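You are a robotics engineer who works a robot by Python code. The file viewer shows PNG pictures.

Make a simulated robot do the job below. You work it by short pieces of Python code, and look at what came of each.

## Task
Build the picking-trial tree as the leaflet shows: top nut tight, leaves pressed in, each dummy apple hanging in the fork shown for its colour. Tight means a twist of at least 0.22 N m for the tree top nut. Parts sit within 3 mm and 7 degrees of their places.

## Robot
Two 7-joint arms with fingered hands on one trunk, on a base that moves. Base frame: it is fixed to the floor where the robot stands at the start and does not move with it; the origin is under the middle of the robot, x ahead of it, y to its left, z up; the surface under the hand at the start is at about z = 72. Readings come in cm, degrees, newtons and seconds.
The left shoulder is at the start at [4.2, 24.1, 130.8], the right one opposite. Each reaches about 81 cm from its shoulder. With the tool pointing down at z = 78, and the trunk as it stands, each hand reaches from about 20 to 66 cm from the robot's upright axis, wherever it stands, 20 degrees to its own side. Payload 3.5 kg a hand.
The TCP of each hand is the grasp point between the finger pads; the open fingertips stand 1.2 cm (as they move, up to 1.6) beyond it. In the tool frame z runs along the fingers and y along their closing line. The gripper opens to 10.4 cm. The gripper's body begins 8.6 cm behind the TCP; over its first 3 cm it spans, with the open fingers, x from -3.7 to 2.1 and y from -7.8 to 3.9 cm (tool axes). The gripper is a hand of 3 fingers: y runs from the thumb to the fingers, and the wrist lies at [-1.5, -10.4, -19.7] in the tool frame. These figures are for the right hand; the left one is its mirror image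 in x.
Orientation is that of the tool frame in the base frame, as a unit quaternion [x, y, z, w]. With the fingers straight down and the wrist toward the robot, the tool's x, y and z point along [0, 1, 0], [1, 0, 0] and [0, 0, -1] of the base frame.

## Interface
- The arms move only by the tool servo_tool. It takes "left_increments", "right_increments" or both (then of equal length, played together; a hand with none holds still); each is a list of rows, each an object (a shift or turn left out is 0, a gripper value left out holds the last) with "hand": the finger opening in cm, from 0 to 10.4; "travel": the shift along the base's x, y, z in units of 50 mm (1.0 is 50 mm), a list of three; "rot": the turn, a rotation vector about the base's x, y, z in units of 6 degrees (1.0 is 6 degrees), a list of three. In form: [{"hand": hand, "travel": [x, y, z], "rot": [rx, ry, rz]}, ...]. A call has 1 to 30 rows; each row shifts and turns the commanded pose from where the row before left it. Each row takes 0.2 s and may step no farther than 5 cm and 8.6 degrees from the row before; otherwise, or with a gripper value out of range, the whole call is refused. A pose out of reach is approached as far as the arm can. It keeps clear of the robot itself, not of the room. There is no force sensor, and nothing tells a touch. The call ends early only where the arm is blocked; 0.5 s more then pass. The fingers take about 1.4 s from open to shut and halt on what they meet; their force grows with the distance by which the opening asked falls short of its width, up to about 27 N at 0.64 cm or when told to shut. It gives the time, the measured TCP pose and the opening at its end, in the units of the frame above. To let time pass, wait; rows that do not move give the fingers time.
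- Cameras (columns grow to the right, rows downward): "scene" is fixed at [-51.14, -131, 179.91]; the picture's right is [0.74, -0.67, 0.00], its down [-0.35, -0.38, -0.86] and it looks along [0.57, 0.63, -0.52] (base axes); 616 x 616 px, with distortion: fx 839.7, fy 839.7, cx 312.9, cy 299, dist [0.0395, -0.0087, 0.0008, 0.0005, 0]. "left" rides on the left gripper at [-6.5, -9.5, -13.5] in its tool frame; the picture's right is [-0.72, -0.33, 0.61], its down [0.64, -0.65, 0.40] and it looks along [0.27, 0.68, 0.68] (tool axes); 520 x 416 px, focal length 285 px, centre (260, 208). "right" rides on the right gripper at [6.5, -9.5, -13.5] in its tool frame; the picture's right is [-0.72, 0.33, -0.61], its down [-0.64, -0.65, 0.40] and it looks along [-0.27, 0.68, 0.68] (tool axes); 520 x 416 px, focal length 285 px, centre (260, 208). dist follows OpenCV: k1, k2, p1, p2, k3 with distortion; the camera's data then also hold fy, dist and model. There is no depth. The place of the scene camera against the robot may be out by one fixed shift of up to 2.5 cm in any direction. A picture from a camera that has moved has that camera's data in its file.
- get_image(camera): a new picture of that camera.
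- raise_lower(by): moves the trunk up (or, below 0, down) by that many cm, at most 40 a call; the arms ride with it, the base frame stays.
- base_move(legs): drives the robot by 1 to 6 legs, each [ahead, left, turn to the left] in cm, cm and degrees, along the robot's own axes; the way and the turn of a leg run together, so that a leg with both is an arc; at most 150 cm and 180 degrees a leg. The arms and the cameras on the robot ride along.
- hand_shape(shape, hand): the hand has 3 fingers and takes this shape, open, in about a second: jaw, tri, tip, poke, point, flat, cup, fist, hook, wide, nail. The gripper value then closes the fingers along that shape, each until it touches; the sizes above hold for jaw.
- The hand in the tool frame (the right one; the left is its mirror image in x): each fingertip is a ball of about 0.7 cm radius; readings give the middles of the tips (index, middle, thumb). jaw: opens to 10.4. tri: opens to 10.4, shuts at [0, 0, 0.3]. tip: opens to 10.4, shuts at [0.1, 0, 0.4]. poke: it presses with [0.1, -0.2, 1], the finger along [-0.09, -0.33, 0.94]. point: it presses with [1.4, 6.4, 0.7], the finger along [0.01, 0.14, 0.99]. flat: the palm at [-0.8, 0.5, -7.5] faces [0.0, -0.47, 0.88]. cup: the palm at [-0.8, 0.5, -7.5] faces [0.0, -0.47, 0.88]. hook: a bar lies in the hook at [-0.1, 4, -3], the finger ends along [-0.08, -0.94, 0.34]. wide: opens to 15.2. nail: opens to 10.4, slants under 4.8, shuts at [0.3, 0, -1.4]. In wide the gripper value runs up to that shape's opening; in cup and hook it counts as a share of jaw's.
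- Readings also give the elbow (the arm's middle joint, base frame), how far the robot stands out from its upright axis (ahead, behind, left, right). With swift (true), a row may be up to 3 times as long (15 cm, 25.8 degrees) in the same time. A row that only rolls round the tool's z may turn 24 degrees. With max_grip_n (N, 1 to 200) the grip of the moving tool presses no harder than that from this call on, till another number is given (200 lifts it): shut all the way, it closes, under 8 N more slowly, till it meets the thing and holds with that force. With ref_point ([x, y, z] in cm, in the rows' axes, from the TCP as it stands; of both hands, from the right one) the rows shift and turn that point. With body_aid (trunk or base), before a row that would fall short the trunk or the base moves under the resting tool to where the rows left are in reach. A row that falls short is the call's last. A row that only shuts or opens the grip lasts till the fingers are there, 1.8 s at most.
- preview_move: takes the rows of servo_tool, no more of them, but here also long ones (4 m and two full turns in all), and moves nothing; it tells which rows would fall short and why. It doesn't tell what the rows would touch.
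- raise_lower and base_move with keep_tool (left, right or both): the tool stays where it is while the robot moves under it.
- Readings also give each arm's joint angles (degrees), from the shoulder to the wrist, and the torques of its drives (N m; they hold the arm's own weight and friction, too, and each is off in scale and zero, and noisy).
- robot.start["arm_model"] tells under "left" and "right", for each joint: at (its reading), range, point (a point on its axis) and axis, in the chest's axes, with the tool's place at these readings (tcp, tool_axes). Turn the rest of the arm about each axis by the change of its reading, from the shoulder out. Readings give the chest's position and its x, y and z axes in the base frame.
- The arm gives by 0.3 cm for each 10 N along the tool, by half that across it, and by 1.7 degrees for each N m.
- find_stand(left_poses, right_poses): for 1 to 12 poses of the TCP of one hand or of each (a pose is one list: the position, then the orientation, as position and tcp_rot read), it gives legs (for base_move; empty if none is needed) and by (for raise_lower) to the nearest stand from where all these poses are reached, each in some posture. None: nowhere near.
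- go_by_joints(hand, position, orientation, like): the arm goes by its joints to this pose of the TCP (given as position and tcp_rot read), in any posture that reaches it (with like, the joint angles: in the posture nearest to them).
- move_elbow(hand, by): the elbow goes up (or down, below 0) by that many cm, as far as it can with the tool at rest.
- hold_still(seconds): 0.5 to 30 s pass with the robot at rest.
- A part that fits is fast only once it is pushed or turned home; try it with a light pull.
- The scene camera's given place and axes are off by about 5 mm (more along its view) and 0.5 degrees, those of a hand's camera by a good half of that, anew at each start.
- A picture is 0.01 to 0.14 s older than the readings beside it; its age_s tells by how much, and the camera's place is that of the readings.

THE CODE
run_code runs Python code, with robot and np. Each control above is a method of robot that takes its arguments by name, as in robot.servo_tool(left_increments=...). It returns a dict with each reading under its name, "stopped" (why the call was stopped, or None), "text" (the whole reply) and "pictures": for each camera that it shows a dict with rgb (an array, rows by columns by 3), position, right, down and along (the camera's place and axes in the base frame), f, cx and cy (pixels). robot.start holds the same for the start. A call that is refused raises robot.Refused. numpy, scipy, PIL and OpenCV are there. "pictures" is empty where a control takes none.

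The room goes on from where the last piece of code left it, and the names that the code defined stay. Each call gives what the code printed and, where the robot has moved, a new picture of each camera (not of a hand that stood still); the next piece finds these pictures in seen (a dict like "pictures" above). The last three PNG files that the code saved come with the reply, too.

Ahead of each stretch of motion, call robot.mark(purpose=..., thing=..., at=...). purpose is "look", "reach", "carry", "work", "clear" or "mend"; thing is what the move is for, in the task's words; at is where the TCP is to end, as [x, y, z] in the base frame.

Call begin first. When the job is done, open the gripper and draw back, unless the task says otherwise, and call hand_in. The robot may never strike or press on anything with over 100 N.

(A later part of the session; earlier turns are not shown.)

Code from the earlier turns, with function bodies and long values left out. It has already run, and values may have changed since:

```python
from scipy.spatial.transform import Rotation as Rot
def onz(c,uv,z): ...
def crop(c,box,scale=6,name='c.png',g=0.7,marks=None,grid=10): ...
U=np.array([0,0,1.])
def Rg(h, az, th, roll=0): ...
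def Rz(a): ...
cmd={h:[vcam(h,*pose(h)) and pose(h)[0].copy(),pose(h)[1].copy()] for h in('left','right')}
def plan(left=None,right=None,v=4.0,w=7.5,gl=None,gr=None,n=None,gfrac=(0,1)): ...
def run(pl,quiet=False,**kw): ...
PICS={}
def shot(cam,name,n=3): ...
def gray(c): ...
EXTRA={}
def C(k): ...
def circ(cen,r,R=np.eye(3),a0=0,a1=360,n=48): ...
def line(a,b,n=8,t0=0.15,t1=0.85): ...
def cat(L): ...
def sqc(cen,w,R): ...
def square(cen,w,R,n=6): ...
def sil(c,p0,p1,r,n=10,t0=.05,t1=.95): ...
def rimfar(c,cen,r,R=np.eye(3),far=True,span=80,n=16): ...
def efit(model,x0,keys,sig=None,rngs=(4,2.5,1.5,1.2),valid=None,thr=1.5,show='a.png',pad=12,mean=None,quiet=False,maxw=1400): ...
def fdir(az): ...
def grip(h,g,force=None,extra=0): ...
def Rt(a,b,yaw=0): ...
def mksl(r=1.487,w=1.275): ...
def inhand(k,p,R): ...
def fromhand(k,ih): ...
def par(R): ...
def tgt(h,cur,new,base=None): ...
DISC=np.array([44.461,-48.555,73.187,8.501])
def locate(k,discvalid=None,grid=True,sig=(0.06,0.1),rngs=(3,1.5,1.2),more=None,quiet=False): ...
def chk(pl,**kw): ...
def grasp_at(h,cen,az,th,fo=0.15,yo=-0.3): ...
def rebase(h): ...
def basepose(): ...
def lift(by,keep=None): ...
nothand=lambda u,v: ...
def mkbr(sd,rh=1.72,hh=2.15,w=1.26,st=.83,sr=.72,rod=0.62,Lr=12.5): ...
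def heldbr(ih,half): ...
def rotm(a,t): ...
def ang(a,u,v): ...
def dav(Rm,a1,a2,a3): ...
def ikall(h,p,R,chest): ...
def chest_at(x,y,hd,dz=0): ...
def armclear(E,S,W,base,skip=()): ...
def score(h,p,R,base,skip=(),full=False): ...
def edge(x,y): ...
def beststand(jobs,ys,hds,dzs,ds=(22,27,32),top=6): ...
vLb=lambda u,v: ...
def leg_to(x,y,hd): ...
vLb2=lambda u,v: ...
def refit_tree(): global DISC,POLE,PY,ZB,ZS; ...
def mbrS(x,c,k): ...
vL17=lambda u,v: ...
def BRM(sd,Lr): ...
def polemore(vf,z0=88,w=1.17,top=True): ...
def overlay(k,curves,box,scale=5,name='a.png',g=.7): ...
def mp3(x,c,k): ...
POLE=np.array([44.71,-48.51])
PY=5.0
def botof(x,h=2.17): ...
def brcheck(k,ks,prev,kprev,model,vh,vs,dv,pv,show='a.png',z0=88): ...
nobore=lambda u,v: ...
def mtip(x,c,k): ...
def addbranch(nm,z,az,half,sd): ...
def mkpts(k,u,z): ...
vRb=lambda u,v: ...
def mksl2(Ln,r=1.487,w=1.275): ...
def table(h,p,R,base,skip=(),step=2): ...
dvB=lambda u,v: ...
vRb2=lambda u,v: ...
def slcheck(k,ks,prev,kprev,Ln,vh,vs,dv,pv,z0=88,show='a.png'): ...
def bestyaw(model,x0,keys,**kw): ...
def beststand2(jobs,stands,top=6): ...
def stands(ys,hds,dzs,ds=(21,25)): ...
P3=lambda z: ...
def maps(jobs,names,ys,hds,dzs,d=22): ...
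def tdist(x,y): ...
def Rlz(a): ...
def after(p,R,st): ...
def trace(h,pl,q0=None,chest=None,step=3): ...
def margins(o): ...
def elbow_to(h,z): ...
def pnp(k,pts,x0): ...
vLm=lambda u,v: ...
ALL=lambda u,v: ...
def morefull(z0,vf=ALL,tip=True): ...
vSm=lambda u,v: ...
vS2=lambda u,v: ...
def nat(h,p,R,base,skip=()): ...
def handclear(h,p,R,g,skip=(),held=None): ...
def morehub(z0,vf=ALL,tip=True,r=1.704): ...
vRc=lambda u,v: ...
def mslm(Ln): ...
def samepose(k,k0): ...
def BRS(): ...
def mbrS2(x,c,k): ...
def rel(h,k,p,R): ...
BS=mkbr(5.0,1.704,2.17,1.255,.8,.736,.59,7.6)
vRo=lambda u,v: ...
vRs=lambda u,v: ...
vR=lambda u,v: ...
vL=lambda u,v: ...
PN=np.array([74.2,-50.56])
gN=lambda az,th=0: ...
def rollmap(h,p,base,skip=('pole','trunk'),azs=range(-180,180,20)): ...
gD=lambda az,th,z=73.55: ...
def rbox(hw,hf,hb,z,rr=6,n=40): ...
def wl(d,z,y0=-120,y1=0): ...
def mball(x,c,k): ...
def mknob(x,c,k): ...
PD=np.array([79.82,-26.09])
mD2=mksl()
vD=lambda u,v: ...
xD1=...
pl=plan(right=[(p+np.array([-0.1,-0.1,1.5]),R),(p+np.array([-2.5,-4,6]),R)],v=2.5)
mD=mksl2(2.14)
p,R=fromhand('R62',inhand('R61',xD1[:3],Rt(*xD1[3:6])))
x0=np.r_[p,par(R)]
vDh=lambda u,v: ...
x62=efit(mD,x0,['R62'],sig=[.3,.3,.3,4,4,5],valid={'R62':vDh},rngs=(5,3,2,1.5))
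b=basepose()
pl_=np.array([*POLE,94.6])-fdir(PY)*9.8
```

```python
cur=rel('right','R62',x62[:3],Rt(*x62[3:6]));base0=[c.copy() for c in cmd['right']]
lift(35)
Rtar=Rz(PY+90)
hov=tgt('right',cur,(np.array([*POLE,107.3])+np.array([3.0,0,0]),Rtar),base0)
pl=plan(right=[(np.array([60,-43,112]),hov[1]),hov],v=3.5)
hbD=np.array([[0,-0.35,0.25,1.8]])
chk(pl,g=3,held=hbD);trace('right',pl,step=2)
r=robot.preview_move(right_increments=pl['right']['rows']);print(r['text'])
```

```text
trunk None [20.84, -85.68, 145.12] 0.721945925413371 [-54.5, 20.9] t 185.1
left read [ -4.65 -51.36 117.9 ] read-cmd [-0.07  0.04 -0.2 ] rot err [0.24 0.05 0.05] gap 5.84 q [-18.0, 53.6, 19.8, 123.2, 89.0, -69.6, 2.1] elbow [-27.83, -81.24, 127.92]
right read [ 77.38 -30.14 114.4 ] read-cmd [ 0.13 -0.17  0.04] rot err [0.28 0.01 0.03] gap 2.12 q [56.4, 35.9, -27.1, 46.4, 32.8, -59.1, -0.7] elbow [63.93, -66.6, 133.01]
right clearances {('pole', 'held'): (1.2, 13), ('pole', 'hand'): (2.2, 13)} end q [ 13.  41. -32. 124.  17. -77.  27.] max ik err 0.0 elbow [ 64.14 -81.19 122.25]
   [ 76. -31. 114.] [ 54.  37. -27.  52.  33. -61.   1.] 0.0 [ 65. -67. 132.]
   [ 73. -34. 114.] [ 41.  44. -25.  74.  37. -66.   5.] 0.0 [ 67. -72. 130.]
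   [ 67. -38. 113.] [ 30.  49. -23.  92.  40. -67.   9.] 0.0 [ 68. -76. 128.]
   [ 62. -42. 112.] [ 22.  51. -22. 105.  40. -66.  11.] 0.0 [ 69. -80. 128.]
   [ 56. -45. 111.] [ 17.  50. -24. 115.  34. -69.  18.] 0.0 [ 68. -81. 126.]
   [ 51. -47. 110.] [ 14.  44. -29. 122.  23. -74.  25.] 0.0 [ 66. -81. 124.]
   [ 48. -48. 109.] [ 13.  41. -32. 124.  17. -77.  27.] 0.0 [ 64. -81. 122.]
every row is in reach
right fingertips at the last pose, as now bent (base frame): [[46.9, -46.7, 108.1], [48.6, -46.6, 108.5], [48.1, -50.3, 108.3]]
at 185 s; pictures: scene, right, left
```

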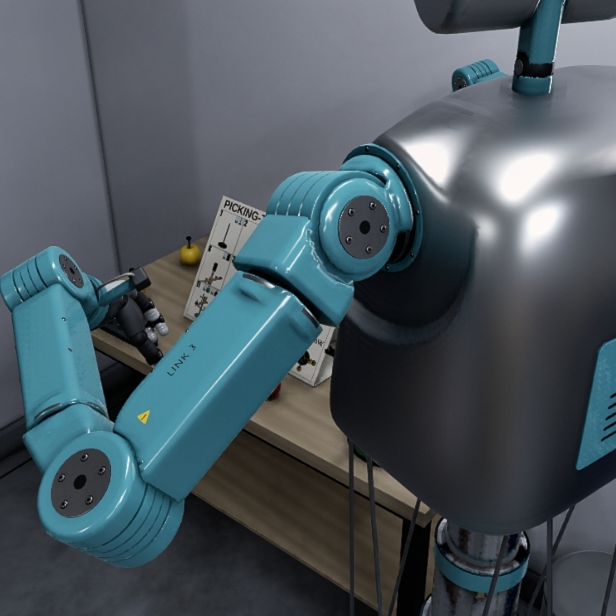

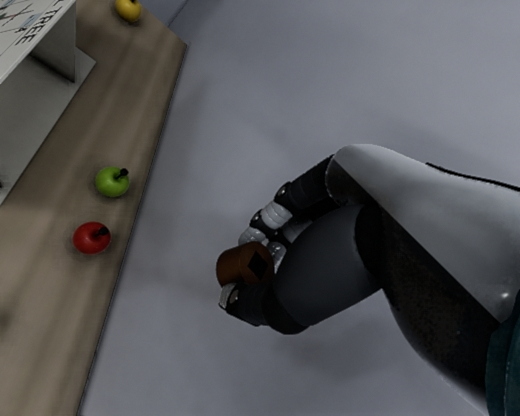

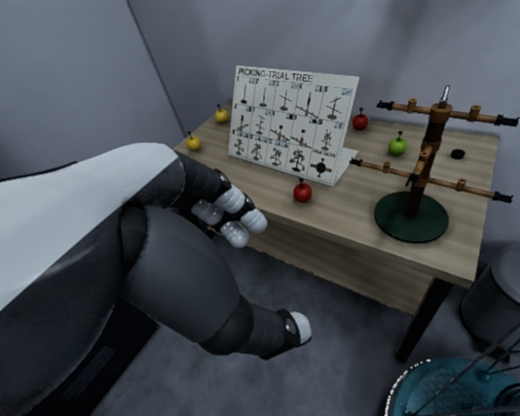

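```python
shot('right','R63');shot('left','L63')
run(pl)
shot('right','R64');shot('left','L64')
crop(PICS['R64'],(120,180,320,380),5,'a.png')
```

```text
right read [ 47.76 -48.32 108.6 ] read-cmd [ 0.13 -0.15 -0.  ] rot err [-0.01  0.02 -0.05] gap 2.03 q [12.6, 40.5, -31.7, 124.2, 17.5, -76.8, 26.6] elbow [64.25, -81.64, 122.32]
at 188 s; pictures: scene, right, a.png
```

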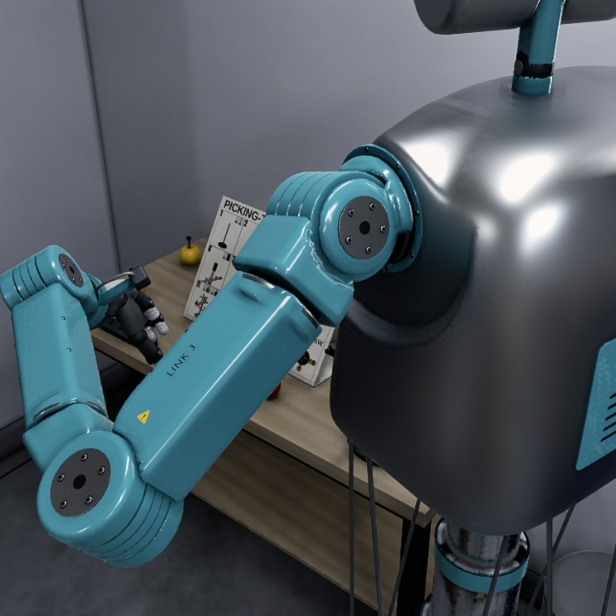

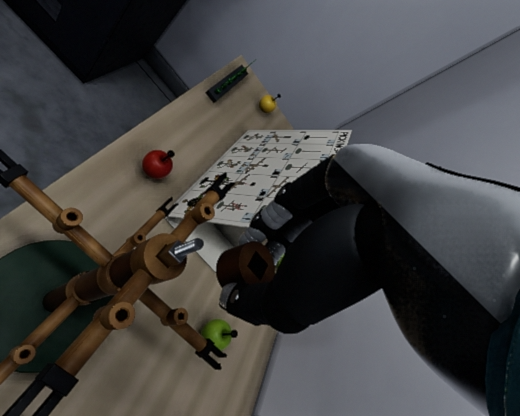

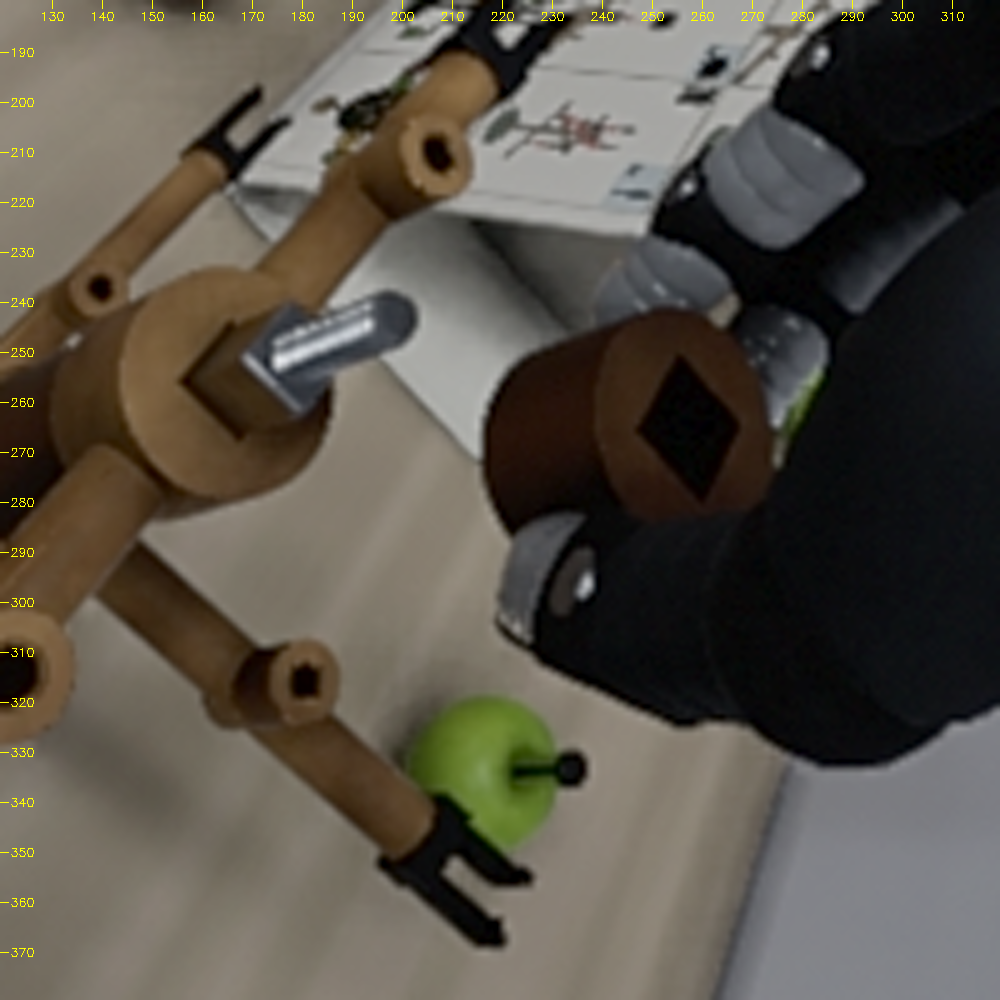

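```python
def moretop(c):
    return [(circ([*POLE,102.42],1.704,n=36),lambda u,v:(u<178)|(v>266)),(square([*POLE,103.95],1.18,Rz(PY)),lambda u,v:(u<182)),(sil(c,[*POLE,104.6],[*POLE,106.1],.39,n=6),ALL),(rimfar(c,[*POLE,106.36],.335,far=True,span=70,n=8),ALL)]
locate('R64',lambda u,v:(u>3)&(u<130),more=moretop,grid=True)
p,R=fromhand('R64',inhand('R62',x62[:3],Rt(*x62[3:6])));x0=np.r_[p,par(R)];print(x0)
x64=efit(mD,x0,['R64'],sig=[.3,.3,.3,4,4,5],valid={'R64':lambda u,v:(v<281)&~((u>268)&(v>275))},rngs=(3,2,1.5))
c=C('R64')
overlay('R64',[q[0][0] for q in moretop(c)[:1]]+[sqc([*POLE,103.95],1.18,Rz(PY)),circ([*POLE,106.36],.335)[0],sqc([*POLE,102.42],1.255,Rz(PY))],(120,220,230,300),9,'b.png')
t3=efit(BS,[*POLE,102.45,0,0,95],['R64'],sig=[.3,.3,.3,3,3,3],show='c.png')
```

```text
locate R64 [ 0.03 -0.09  0.05 -0.24  0.07 -0.12] [126, 18, 6, 8, 3, 3] med 0.21
[ 47.64 -48.53 107.28   0.27  -0.04  95.11]
fit [47.687, -48.499, 107.276, 0.979, -1.528, 94.904] sd [0.018, 0.041, 0.038, 0.341, 0.25, 1.158] {'R64': (74, 0.07)}
fit [44.882, -48.56, 102.336, -0.017, 1.913, 95.293] sd [0.011, 0.028, 0.051, 0.302, 0.266, 0.092] {'R64': (110, 0.15)}
at 188 s; pictures: a.png, b.png, c.png
```

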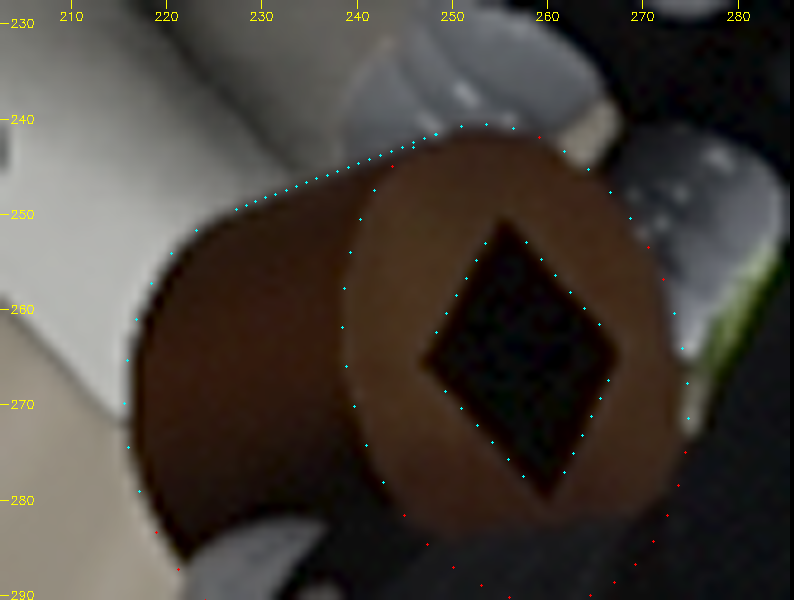

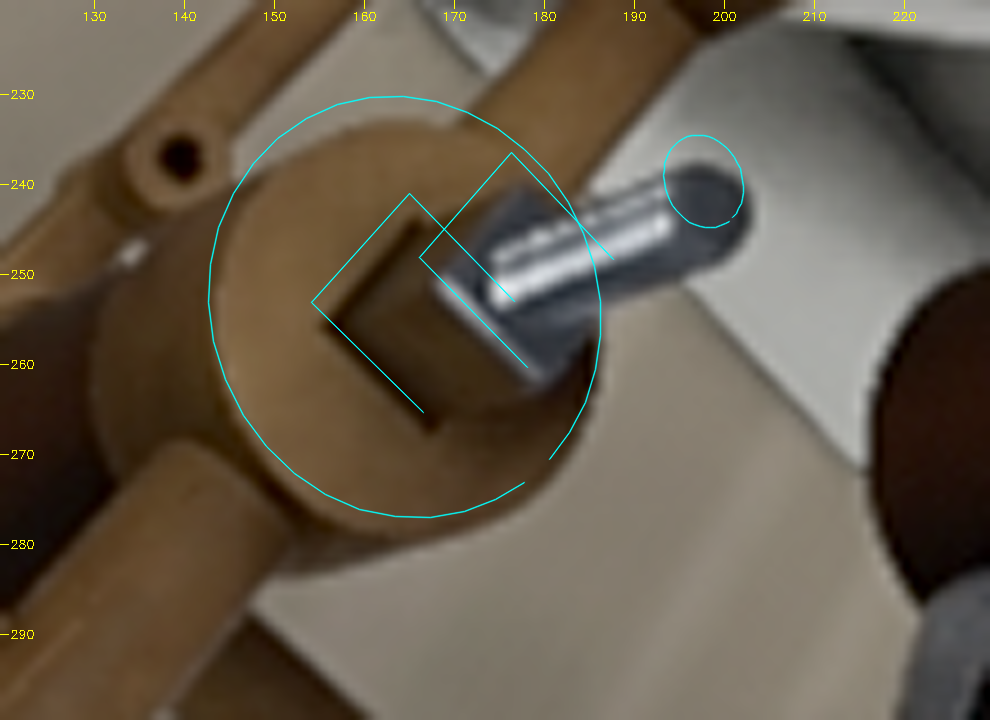

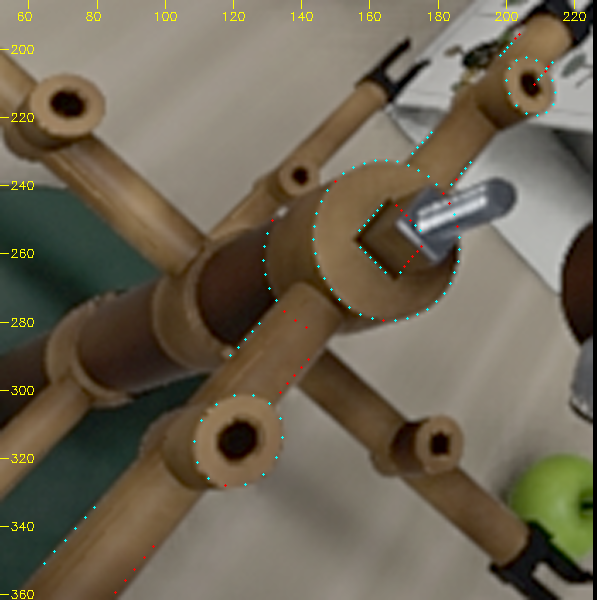

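```python
EXTRA['R64']=np.zeros(6)
def moretop(c):
    L=[(circ([*POLE,102.42],1.704,n=48),lambda u,v:(u<178)|(v>266)),(sil(c,[*POLE,104.6],[*POLE,106.1],.39,n=8),ALL),(rimfar(c,[*POLE,106.36],.335,far=True,span=70,n=8),ALL)]
    for s in (1,-1): L.append((circ(np.array([*POLE,103.22])+s*5*fdir(95.2),.736,n=16),ALL))
    return L
locate('R64',lambda u,v:(u>3)&(u<130),more=moretop,grid=False,rngs=(5,3,1.5,1.2),sig=(.15,.2))
p,R=fromhand('R64',inhand('R62',x62[:3],Rt(*x62[3:6])));x0=np.r_[p,par(R)];print(x0)
x64=efit(mD,x0,['R64'],sig=[.3,.3,.3,4,4,5],valid={'R64':lambda u,v:(v<281)&~((u>268)&(v>275))},rngs=(3,2,1.5),show=None)
c=C('R64')
overlay('R64',[q[0][0] for q in moretop(c)[:1]]+[sqc([*POLE,103.95],1.18,Rz(PY)),circ([*POLE,106.36],.335)[0],sqc([*POLE,102.42],1.255,Rz(PY))],(120,220,230,300),9,'b.png')
overlay('R64',[circ(DISC[:3],DISC[3])[0],circ([*POLE,86.45],1.7)[0],circ([*POLE,95.68],1.7)[0]],(0,200,200,400),4,'c.png')
t3=efit(BS,[*POLE,102.45,0,0,95],['R64'],sig=[.3,.3,.3,3,3,3],show=None)
```

```text
locate R64 [ 0.07  0.09 -0.03 -0.42  0.04 -0.55] [39, 7, 9, 3, 5, 3] med 0.22
[ 47.73 -48.63 107.3    0.51   0.34  94.96]
fit [47.77, -48.599, 107.3, 1.216, -1.148, 94.752] sd [0.018, 0.041, 0.038, 0.341, 0.25, 1.158] {'R64': (74, 0.07)}
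fit [44.933, -48.63, 102.376, 0.248, 2.287, 95.154] sd [0.01, 0.028, 0.05, 0.3, 0.266, 0.091] {'R64': (110, 0.15)}
at 188 s; pictures: b.png, c.png
```

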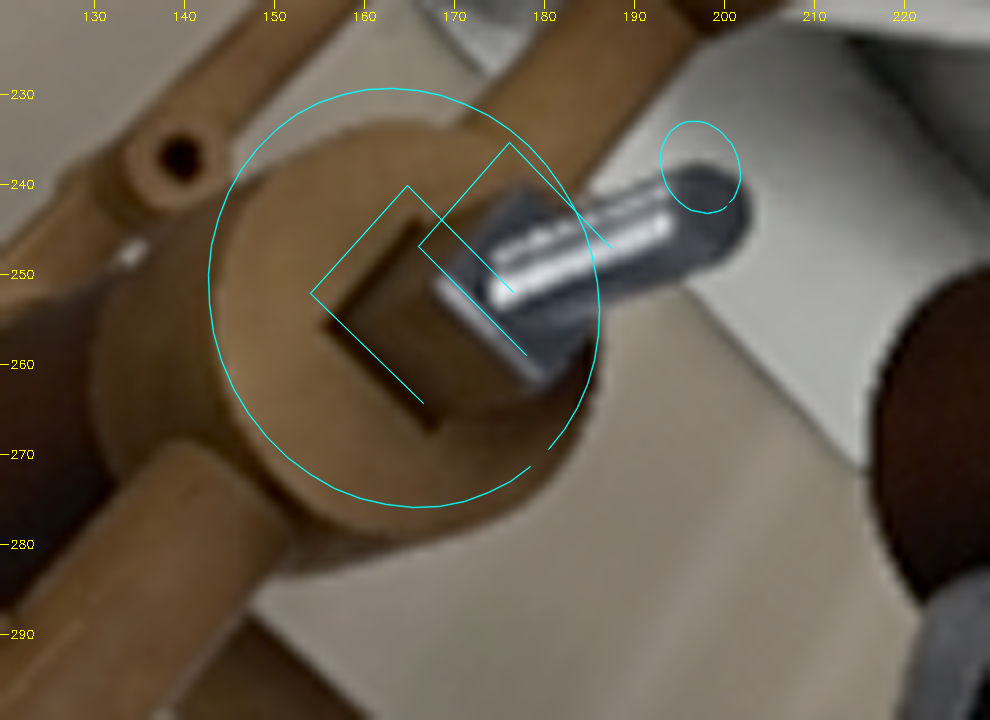

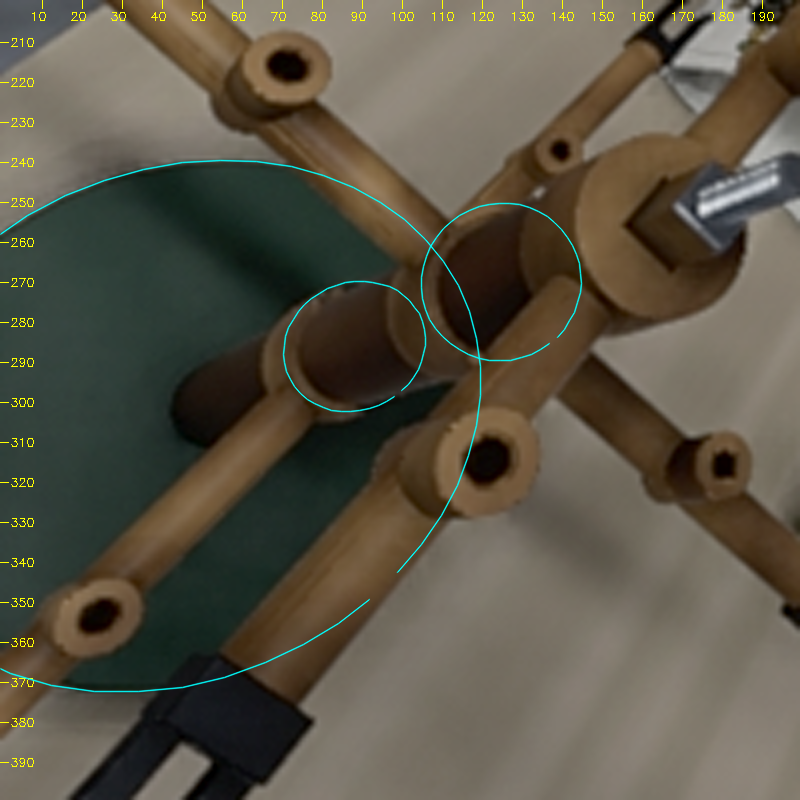

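```python
EXTRA['R64']=np.zeros(6)
t3=efit(BS,[44.85,-48.55,102.4,0,0,95],['R64'],sig=[.3,.3,.3,3,3,3],show=None)
def mstud(x,c,k):
    t=np.array(x[:3]);return cat([sil(c,t-U*1.9,t-U*.3,x[3],n=8),rimfar(c,t-U*.07,x[3]-.01,far=True,span=75,n=10)])
c=C('R64');t0=onz(c,(198.3,243.2),t3[2]+3.94);print(t0)
ts=efit(mstud,[*t0,.39],['R64'],sig=[.2,.2,.02,.02],rngs=(2,1.5,1.2),show='a.png')
x64=efit(mD,x64,['R64'],sig=[.3,.3,.3,4,4,5],valid={'R64':lambda u,v:(v<281)&~((u>268)&(v>275))},rngs=(3,2,1.5),show=None)
print([onz(c,uv,t3[2]).round(2) for uv in [(155.3,256),(167.3,267.6),(166,244)]])
print([onz(c,uv,t3[2]+1.55).round(2) for uv in [(167.7,251),(179,262.4),(178,240.3)]])
g=gray(PICS['L64'])-gray(PICS['L63']);print(np.abs(g[190:245,370:450]).max())
```

```text
fit [45.017, -48.716, 102.35, -0.279, 1.596, 95.126] sd [0.01, 0.025, 0.047, 0.275, 0.263, 0.087] {'R64': (115, 0.16)}
[ 45.04 -48.74 106.29]
fit [45.039, -48.689, 106.29, 0.383] sd [0.01, 0.021, 0.02, 0.006] {'R64': (24, 0.21)}
fit [47.809, -48.634, 107.267, 0.887, -1.756, 94.774] sd [0.019, 0.04, 0.038, 0.341, 0.25, 1.158] {'R64': (74, 0.07)}
[array([ 44.49, -49.37, 102.35]), array([ 45.7 , -49.26, 102.35]), array([ 44.39, -48.14, 102.35])]
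[array([ 44.53, -49.31, 103.9 ]), array([ 45.63, -49.21, 103.9 ]), array([ 44.49, -48.18, 103.9 ])]
34.666668
at 188 s; pictures: a.png
```

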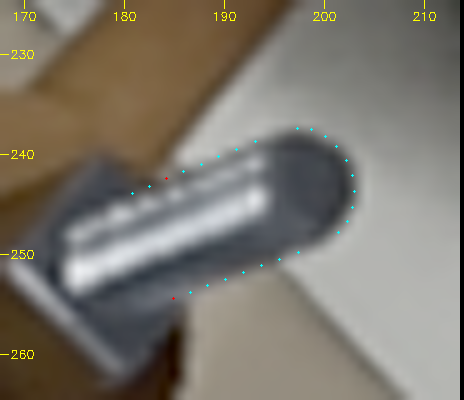

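```python
P2=np.array([45.05,-48.70]);dz2=-0.07
cur=(x64[:3],Rt(0.8,-1.4,94.8));base0=[c.copy() for c in cmd['right']]
w=[tgt('right',cur,(np.array([*P2,z+dz2]),Rz(95.1)),base0) for z in (107.2,106.7,104.35)]
pl=plan(right=w,v=0.9);run(pl)
shot('right','R65')
p,R=fromhand('R65',inhand('R64',x64[:3],Rt(*x64[3:6])));x0=np.r_[p,par(R)];print(x0)
x65=efit(mD,x0,['R65'],sig=[.3,.3,.1,4,4,5],valid={'R65':lambda u,v:(v<281)&~((u>268)&(v>275))},rngs=(3,2,1.5))
crop(PICS['R65'],(170,215,290,305),9,'b.png',g=.5)
```

```text
right read [ 44.87 -48.2  105.67] read-cmd [-0.03  0.02  0.06] rot err [-0.37  0.02 -0.29] gap 2.03 q [11.7, 35.9, -35.0, 120.2, 13.3, -74.6, 27.6] elbow [61.7, -81.2, 120.68]
[ 45.07 -48.45 104.23  -0.04  -0.21  94.73]
fit [45.051, -48.496, 104.255, -0.436, -0.028, 95.186] sd [0.017, 0.039, 0.037, 0.341, 0.255, 1.303] {'R65': (74, 0.1)}
at 190 s; pictures: scene, right, a.png, b.png
```

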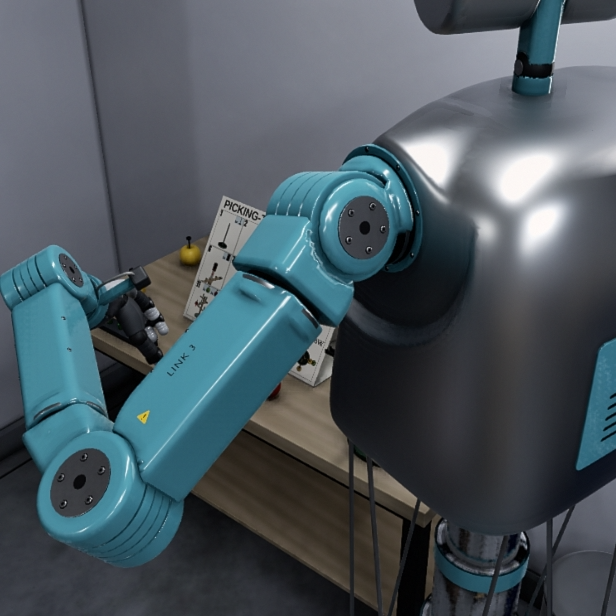

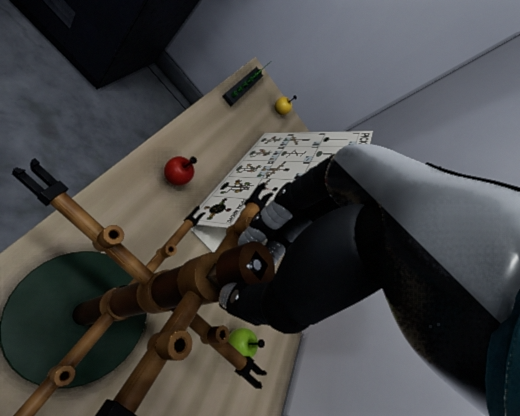

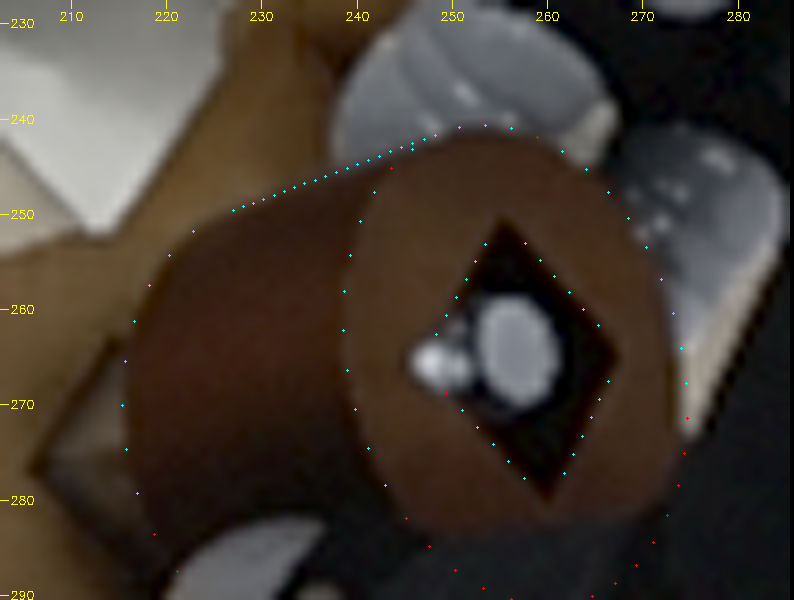

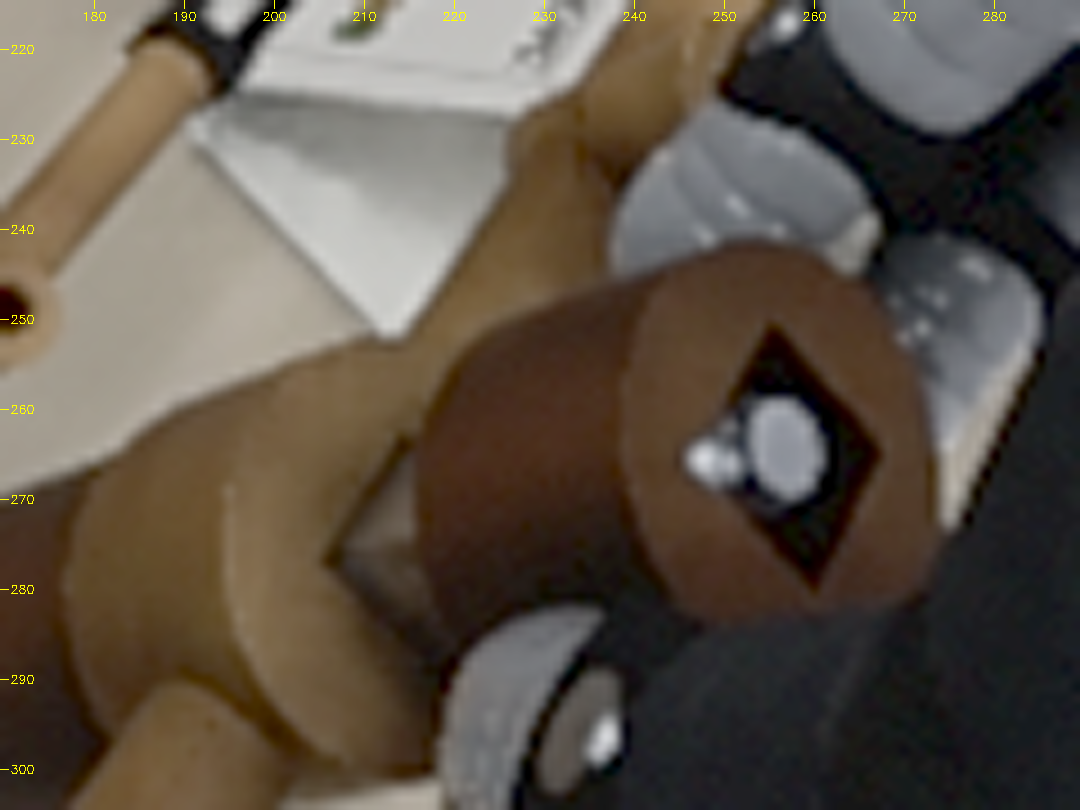

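```python
t5=efit(BS,[45.03,-48.6,102.35,*t3[3:]],['R65'],sig=[.3,.3,.3,.5,.5,.5],valid={'R65':lambda u,v:((u<212)&(v>255))|(v>303)&(u<215)},show='a.png')
tp=efit(mtip,[45.03,-48.5,t5[2]+3.94,.31],['R65'],sig=[.3,.3,.005,.03],rngs=(2,1.5,1.2),valid={'R65':lambda u,v:u>253},show='b.png')
top=x65[:3]+Rt(*x65[3:6])[:,2]*2.14
print('tip',tp[:3],'D top',top,'D bottom',x65[:3],'hub',t5[:3])
```

```text
fit [44.931, -48.492, 102.386, 0.241, 1.599, 95.558] sd [0.022, 0.028, 0.054, 0.26, 0.309, 0.17] {'R65': (54, 0.17)}
fit [45.008, -48.428, 106.326, 0.313] sd [0.008, 0.009, 0.005, 0.005] {'R65': (22, 0.04)}
tip [ 45.01 -48.43 106.33] D top [ 45.05 -48.48 106.39] D bottom [ 45.05 -48.5  104.25] hub [ 44.93 -48.49 102.39]
at 190 s; pictures: a.png, b.png
```

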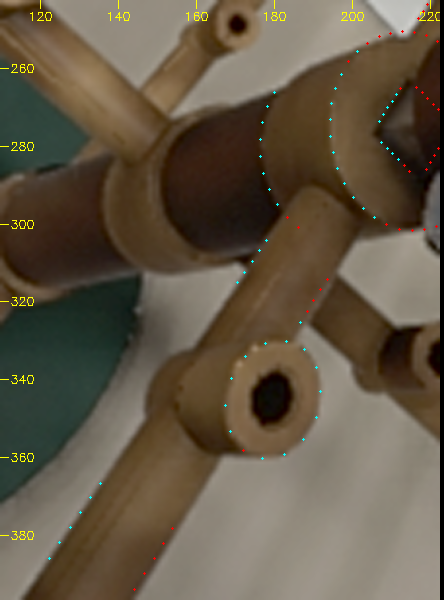

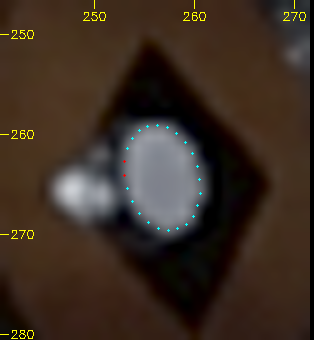

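```python
p,R=cmd['right'];d=np.array([-0.06,0.04,0])
pl=plan(right=[(p+d-U*0.1,R),(p+d-U*0.9,R)],v=0.35);run(pl)
shot('right','R66')
p,R=fromhand('R66',inhand('R65',x65[:3],Rt(*x65[3:6])));x0=np.r_[p,par(R)];print(x0)
x66=efit(mD,x0,['R66'],sig=[.3,.3,.1,4,4,5],valid={'R66':lambda u,v:(v<281)&~((u>268)&(v>275))&~((u>245)&(u<272)&(v>255)&(v<272))},rngs=(3,2,1.5))
```

```text
right read [ 45.02 -48.43 104.85] read-cmd [ 0.18 -0.25  0.14] rot err [-0.14  0.04 -0.28] gap 2.03 q [11.1, 35.6, -35.3, 119.0, 12.5, -73.0, 27.6] elbow [61.87, -81.36, 120.48]
[ 45.09 -48.73 103.55  -0.39  -0.08  95.18]
fit [45.075, -48.787, 103.6, -0.524, -0.131, 93.45] sd [0.02, 0.047, 0.045, 0.402, 0.279, 1.789] {'R66': (59, 0.12)}
at 191 s; pictures: scene, right, a.png
```

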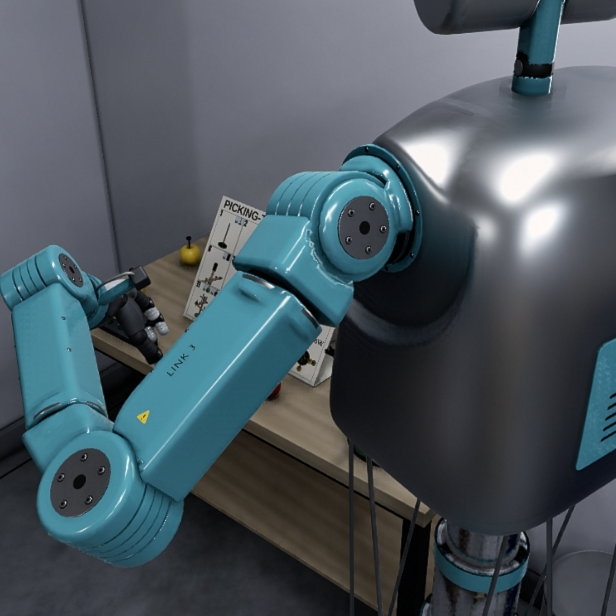

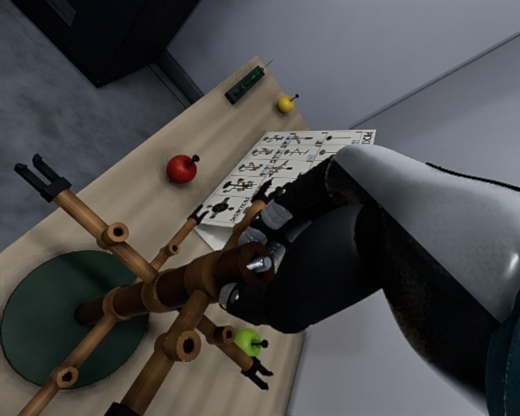

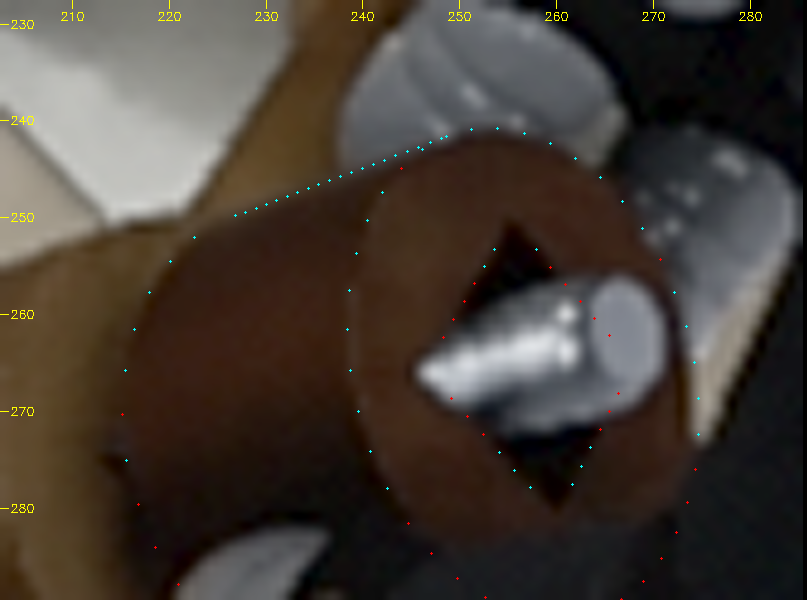

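```python
p,R=cmd['right']
pl=plan(right=[(p-U*0.95,R)],v=0.6);run(pl)
shot('right','R67')
crop(PICS['R67'],(170,215,310,305),8,'b.png',g=.5)
def rollrows(h,p0,R0,p1,azs):
    rows=[dict(travel=list(map(float,(p1-p0)/5)),rot=list(map(float,np.degrees(Rot.from_matrix(Rg(h,azs[0],0)@R0.T).as_rotvec())/6)))]
    for a,b_ in zip(azs[:-1],azs[1:]): rows.append(dict(rot=[0,0,float(b_-a)/6]))
    return rows
for azs in ([190,250,310,340,360,380,400,360,300,240,180,140,120,100,80,60],):
    r=robot.preview_move(right_increments=rollrows('right',*cmd['right'],np.array([*POLE,107.5]),azs));print(r['text'])
mN=lambda x,c,k:cat([line(*[np.array(x[:3])+Rt(x[3],x[4],x[5])@(x[6]*fdir(30*j)) for j in (i,i+1)],3,.25,.75) for i in range(12)]+[circ(x[:3],x[7],Rt(x[3],x[4],x[5]),n=16)])
c=C('R59');n0=onz(c,(280.3,391),73.4);e=onz(c,(279,368.3),73.4)-n0;print(n0,np.linalg.norm(e),np.degrees(np.arctan2(e[1],e[0])))
xN=efit(mN,[*n0,0,0,np.degrees(np.arctan2(e[1],e[0])),1.75,.45],['R59'],sig=[.3,.3,.02,.05,.05,5,.1,.1],rngs=(2,1.5,1.2),valid={'R59':lambda u,v:v<413})
```

```text
right read [ 44.94 -48.28 103.81] read-cmd [ 0.1  -0.1   0.05] rot err [-0.37  0.02 -0.29] gap 2.1 q [10.6, 35.2, -35.7, 117.5, 11.6, -71.5, 27.6] elbow [61.64, -81.73, 120.3]
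right hand would fall short: row 16 (row 16: joint 6, 7 at its end (1 is at the shoulder); short by 0.2 cm and 8.0 degrees; another posture of the arm reaches the last pose; with body_aid the robot looks for a place from which the rows are in reach)
right fingertips at the last pose, as now bent (base frame): [[46.6, -48.9, 107.1], [45.5, -50.3, 107.1], [43.0, -47.5, 107.2]]
[ 74.27 -50.44  73.4 ] 1.7522416914999268 15.201941729717356
fit [74.309, -50.494, 73.4, 0.002, 0.0, 14.385, 1.766, 0.473] sd [0.009, 0.01, 0.02, 0.05, 0.05, 1.809, 0.007, 0.01] {'R59': (40, 0.13)}
at 192 s; pictures: scene, right, b.png, a.png
```

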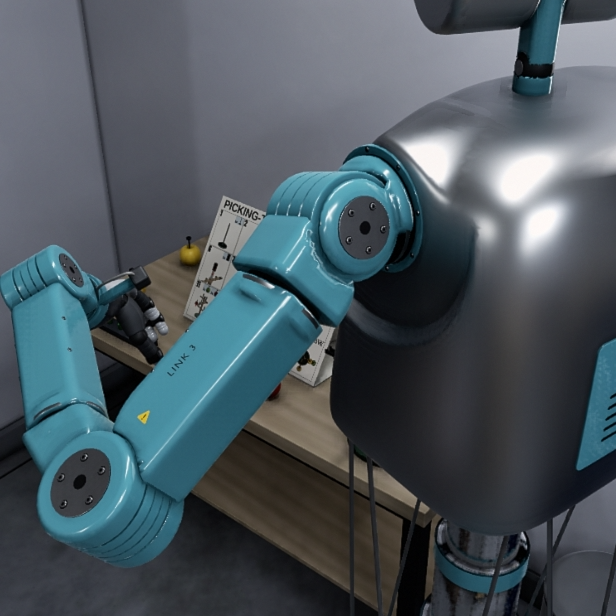

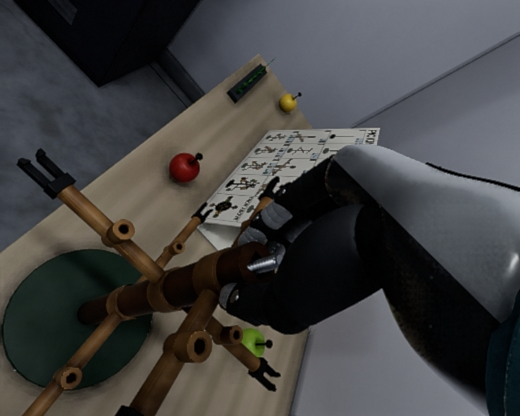

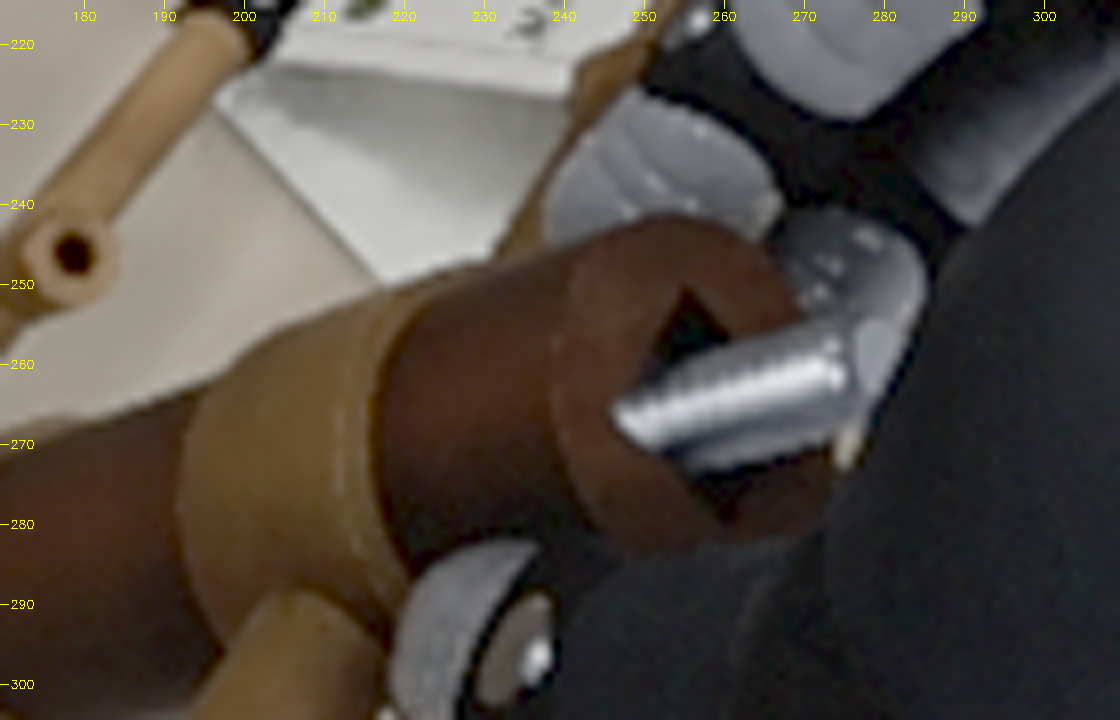

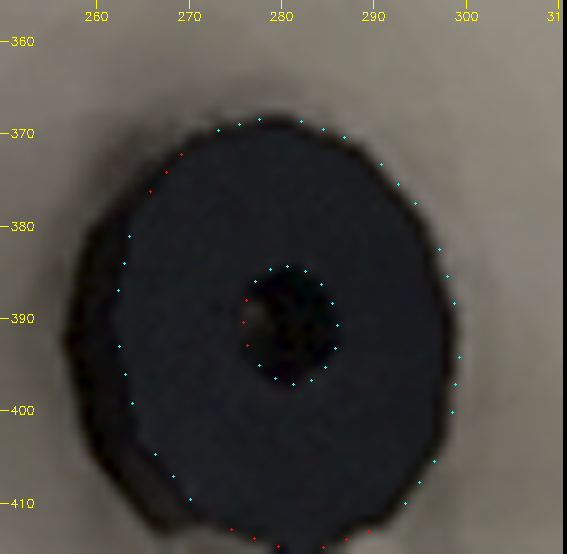

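```python
PN=xN[:2].copy();p,R=cmd['right']
robot.mark(purpose='clear',thing='cap sleeve',at=[float(v) for v in p+U*5.5])
grip('right',5.2)
robot.mark(purpose='reach',thing='tree top nut',at=[*map(float,PN),73.15])
RN=Rg('right',179.4,0)
pl=plan(right=[(p+np.array([0,0,2.5]),R),(p+np.array([2,0,6.3]),R),(np.array([60,-50.5,108]),RN),(np.array([71,-51,100.5]),RN),(np.array([74.6,-51,94.5]),RN)],v=3.5)
chk(pl,lim=4)
r=robot.preview_move(right_increments=pl['right']['rows']);print(r['text'])
run(pl)
lift(-14)
shot('right','R68');shot('left','L68')
xN=efit(mN,xN,['R68'],sig=[.5,.5,.3,.05,.05,5,.005,.1],rngs=(6,3,1.5,1.2))
```

```text
right gap 4.95 tips [[0.63, 3.29, 0.4], [-1.07, 3.28, 0.41], [-0.01, -3.38, 0.36]] stopped None t 193.7
right clearances {('pole', 'hand'): (1.4, 0), ('trunk', 'hand'): (2.7, 0), ('t3', 'hand'): (0.5, 0), ('t3s0', 'hand'): (0.3, 0), ('t3s1', 'hand'): (0.6, 0)} end q [  3.  53. -19.  72.  70. -31. -19.] max ik err 0.0 elbow [ 68.79 -85.55 126.5 ]
every row is in reach
right fingertips at the last pose, as now bent (base frame): [[74.1, -47.8, 94.1], [75.8, -47.8, 94.1], [74.7, -54.5, 94.2]]
right read [ 74.82 -51.02  94.59] read-cmd [ 0.22 -0.02  0.09] rot err [0.12 0.11 0.03] gap 4.95 q [3.8, 54.3, -19.8, 71.7, 70.6, -30.6, -18.8] elbow [69.11, -85.44, 126.54]
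trunk None [21.06, -83.98, 131.09] 3.376675735385325 [-40.5, 34.9] t 199.2
left read [ -4.52 -51.53 104.12] read-cmd [ 0.06 -0.13  0.02] rot err [ 0.02 -0.35  0.05] gap 5.84 q [-20.7, 53.5, 24.5, 126.0, 90.5, -69.3, 2.1] elbow [-27.86, -80.63, 114.39]
right read [ 74.83 -51.09  80.67] read-cmd [ 0.23 -0.09  0.17] rot err [-0.35 -0.34 -0.09] gap 4.95 q [0.7, 54.2, -14.5, 75.6, 67.5, -31.3, -17.0] elbow [69.11, -85.71, 112.53]
fit [74.597, -50.641, 73.535, -0.0, 0.001, 14.451, 1.767, 0.479] sd [0.028, 0.042, 0.087, 0.05, 0.05, 1.633, 0.005, 0.009] {'R68': (47, 0.1)}
at 199 s; pictures: scene, right, left, a.png
```

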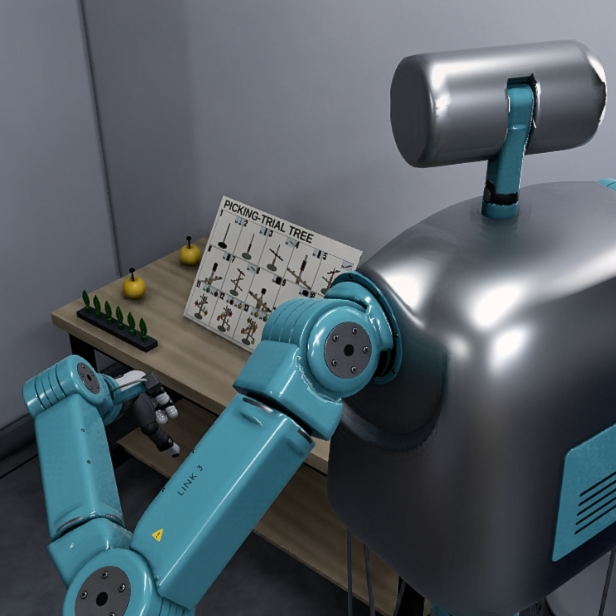

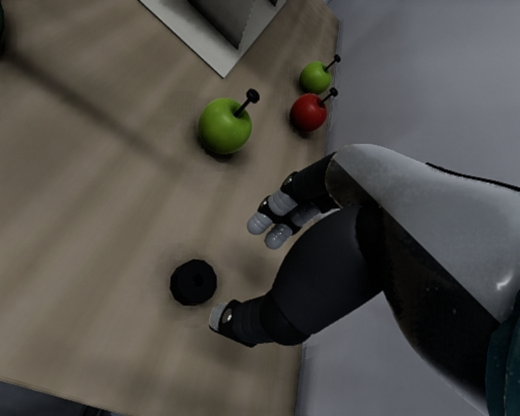

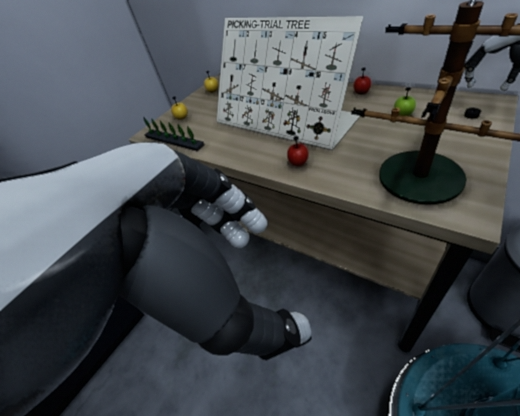

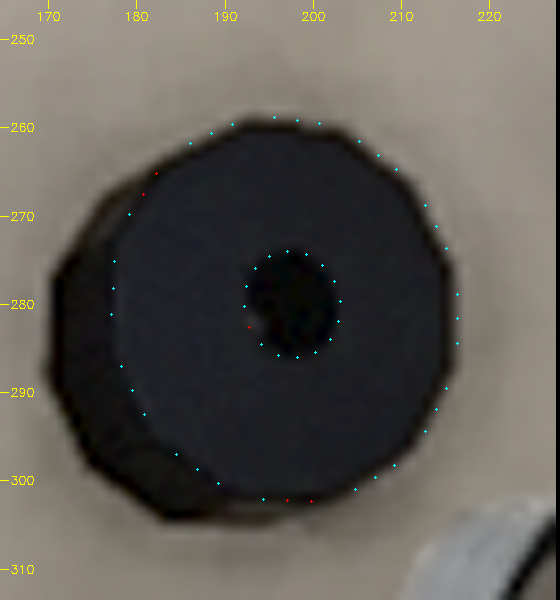

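```python
def nutpts(x,z): 
    R=Rt(x[3],x[4],x[5]);return [np.array(x[:3])+R@(1.766*fdir(30*j)+U*z) for j in range(13)]
def mN2(x,c,k,h=None):
    R=Rt(x[3],x[4],x[5]);h=x[6] if h is None else h;T=nutpts(x,0);B=nutpts(x,-h);L=[line(T[i],T[i+1],4,.22,.78) for i in range(12)]+[circ(x[:3],.475,R,n=20)]
    d=R.T@(c['position']-np.array(x[:3]));a=np.degrees(np.arctan2(d[1],d[0]));i0=int(np.floor(a/30))
    for i in range(i0-2,i0+3): L.append(line(B[i%12],B[i%12+1],4,.22,.78))
    return cat(L)
xN=efit(mN2,[*xN[:6],1.5],['R68'],sig=[.5,.5,.3,.05,.05,5,.5],rngs=(3,1.5,1.2))
nc=rel('right','R68',xN[:3],Rz(0))[0];print(nc)
```

```text
fit [74.591, -50.654, 73.561, -0.005, 0.003, 14.557, 1.46] sd [0.019, 0.028, 0.056, 0.05, 0.05, 1.132, 0.029] {'R68': (81, 0.08)}
[ 74.4  -50.53  73.46]
at 199 s; pictures: a.png
```

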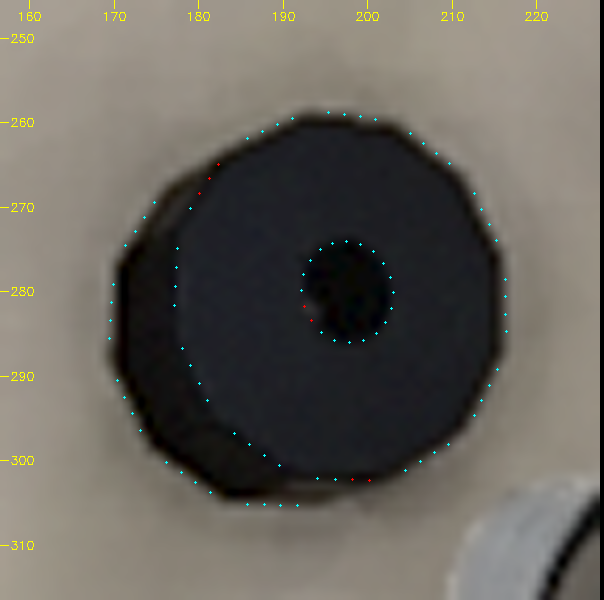

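```python
gp,gR=grasp_at('right',[nc[0],nc[1],73.22],179.5,0,fo=-0.1,yo=-0.25)
pl=plan(right=[(gp+U*2.5,gR),(gp,gR)],v=2.0);run(pl)
shot('right','R69')
mN3=lambda x,c,k:mN2(x,c,k,1.47)
x69=efit(mN3,[*nc,0,0,14.5],['R69'],sig=[.5,.5,.3,.05,.05,5],rngs=(5,3,1.5,1.2))
print(inhand('R69',x69[:3]-U*.73,Rz(0))[0])
```

```text
right read [ 74.34 -50.42  73.24] read-cmd [ 0.03 -0.14  0.02] rot err [-0.23  0.   -0.07] gap 4.96 q [10.7, 42.4, -18.1, 53.5, 78.7, -27.4, -41.3] elbow [65.36, -81.41, 108.82]
fit [74.593, -50.629, 73.58, -0.005, 0.01, 14.042] sd [0.013, 0.017, 0.027, 0.05, 0.05, 1.075] {'R69': (78, 0.2)}
[-0.15 -0.25  0.41]
at 201 s; pictures: scene, right, a.png
```

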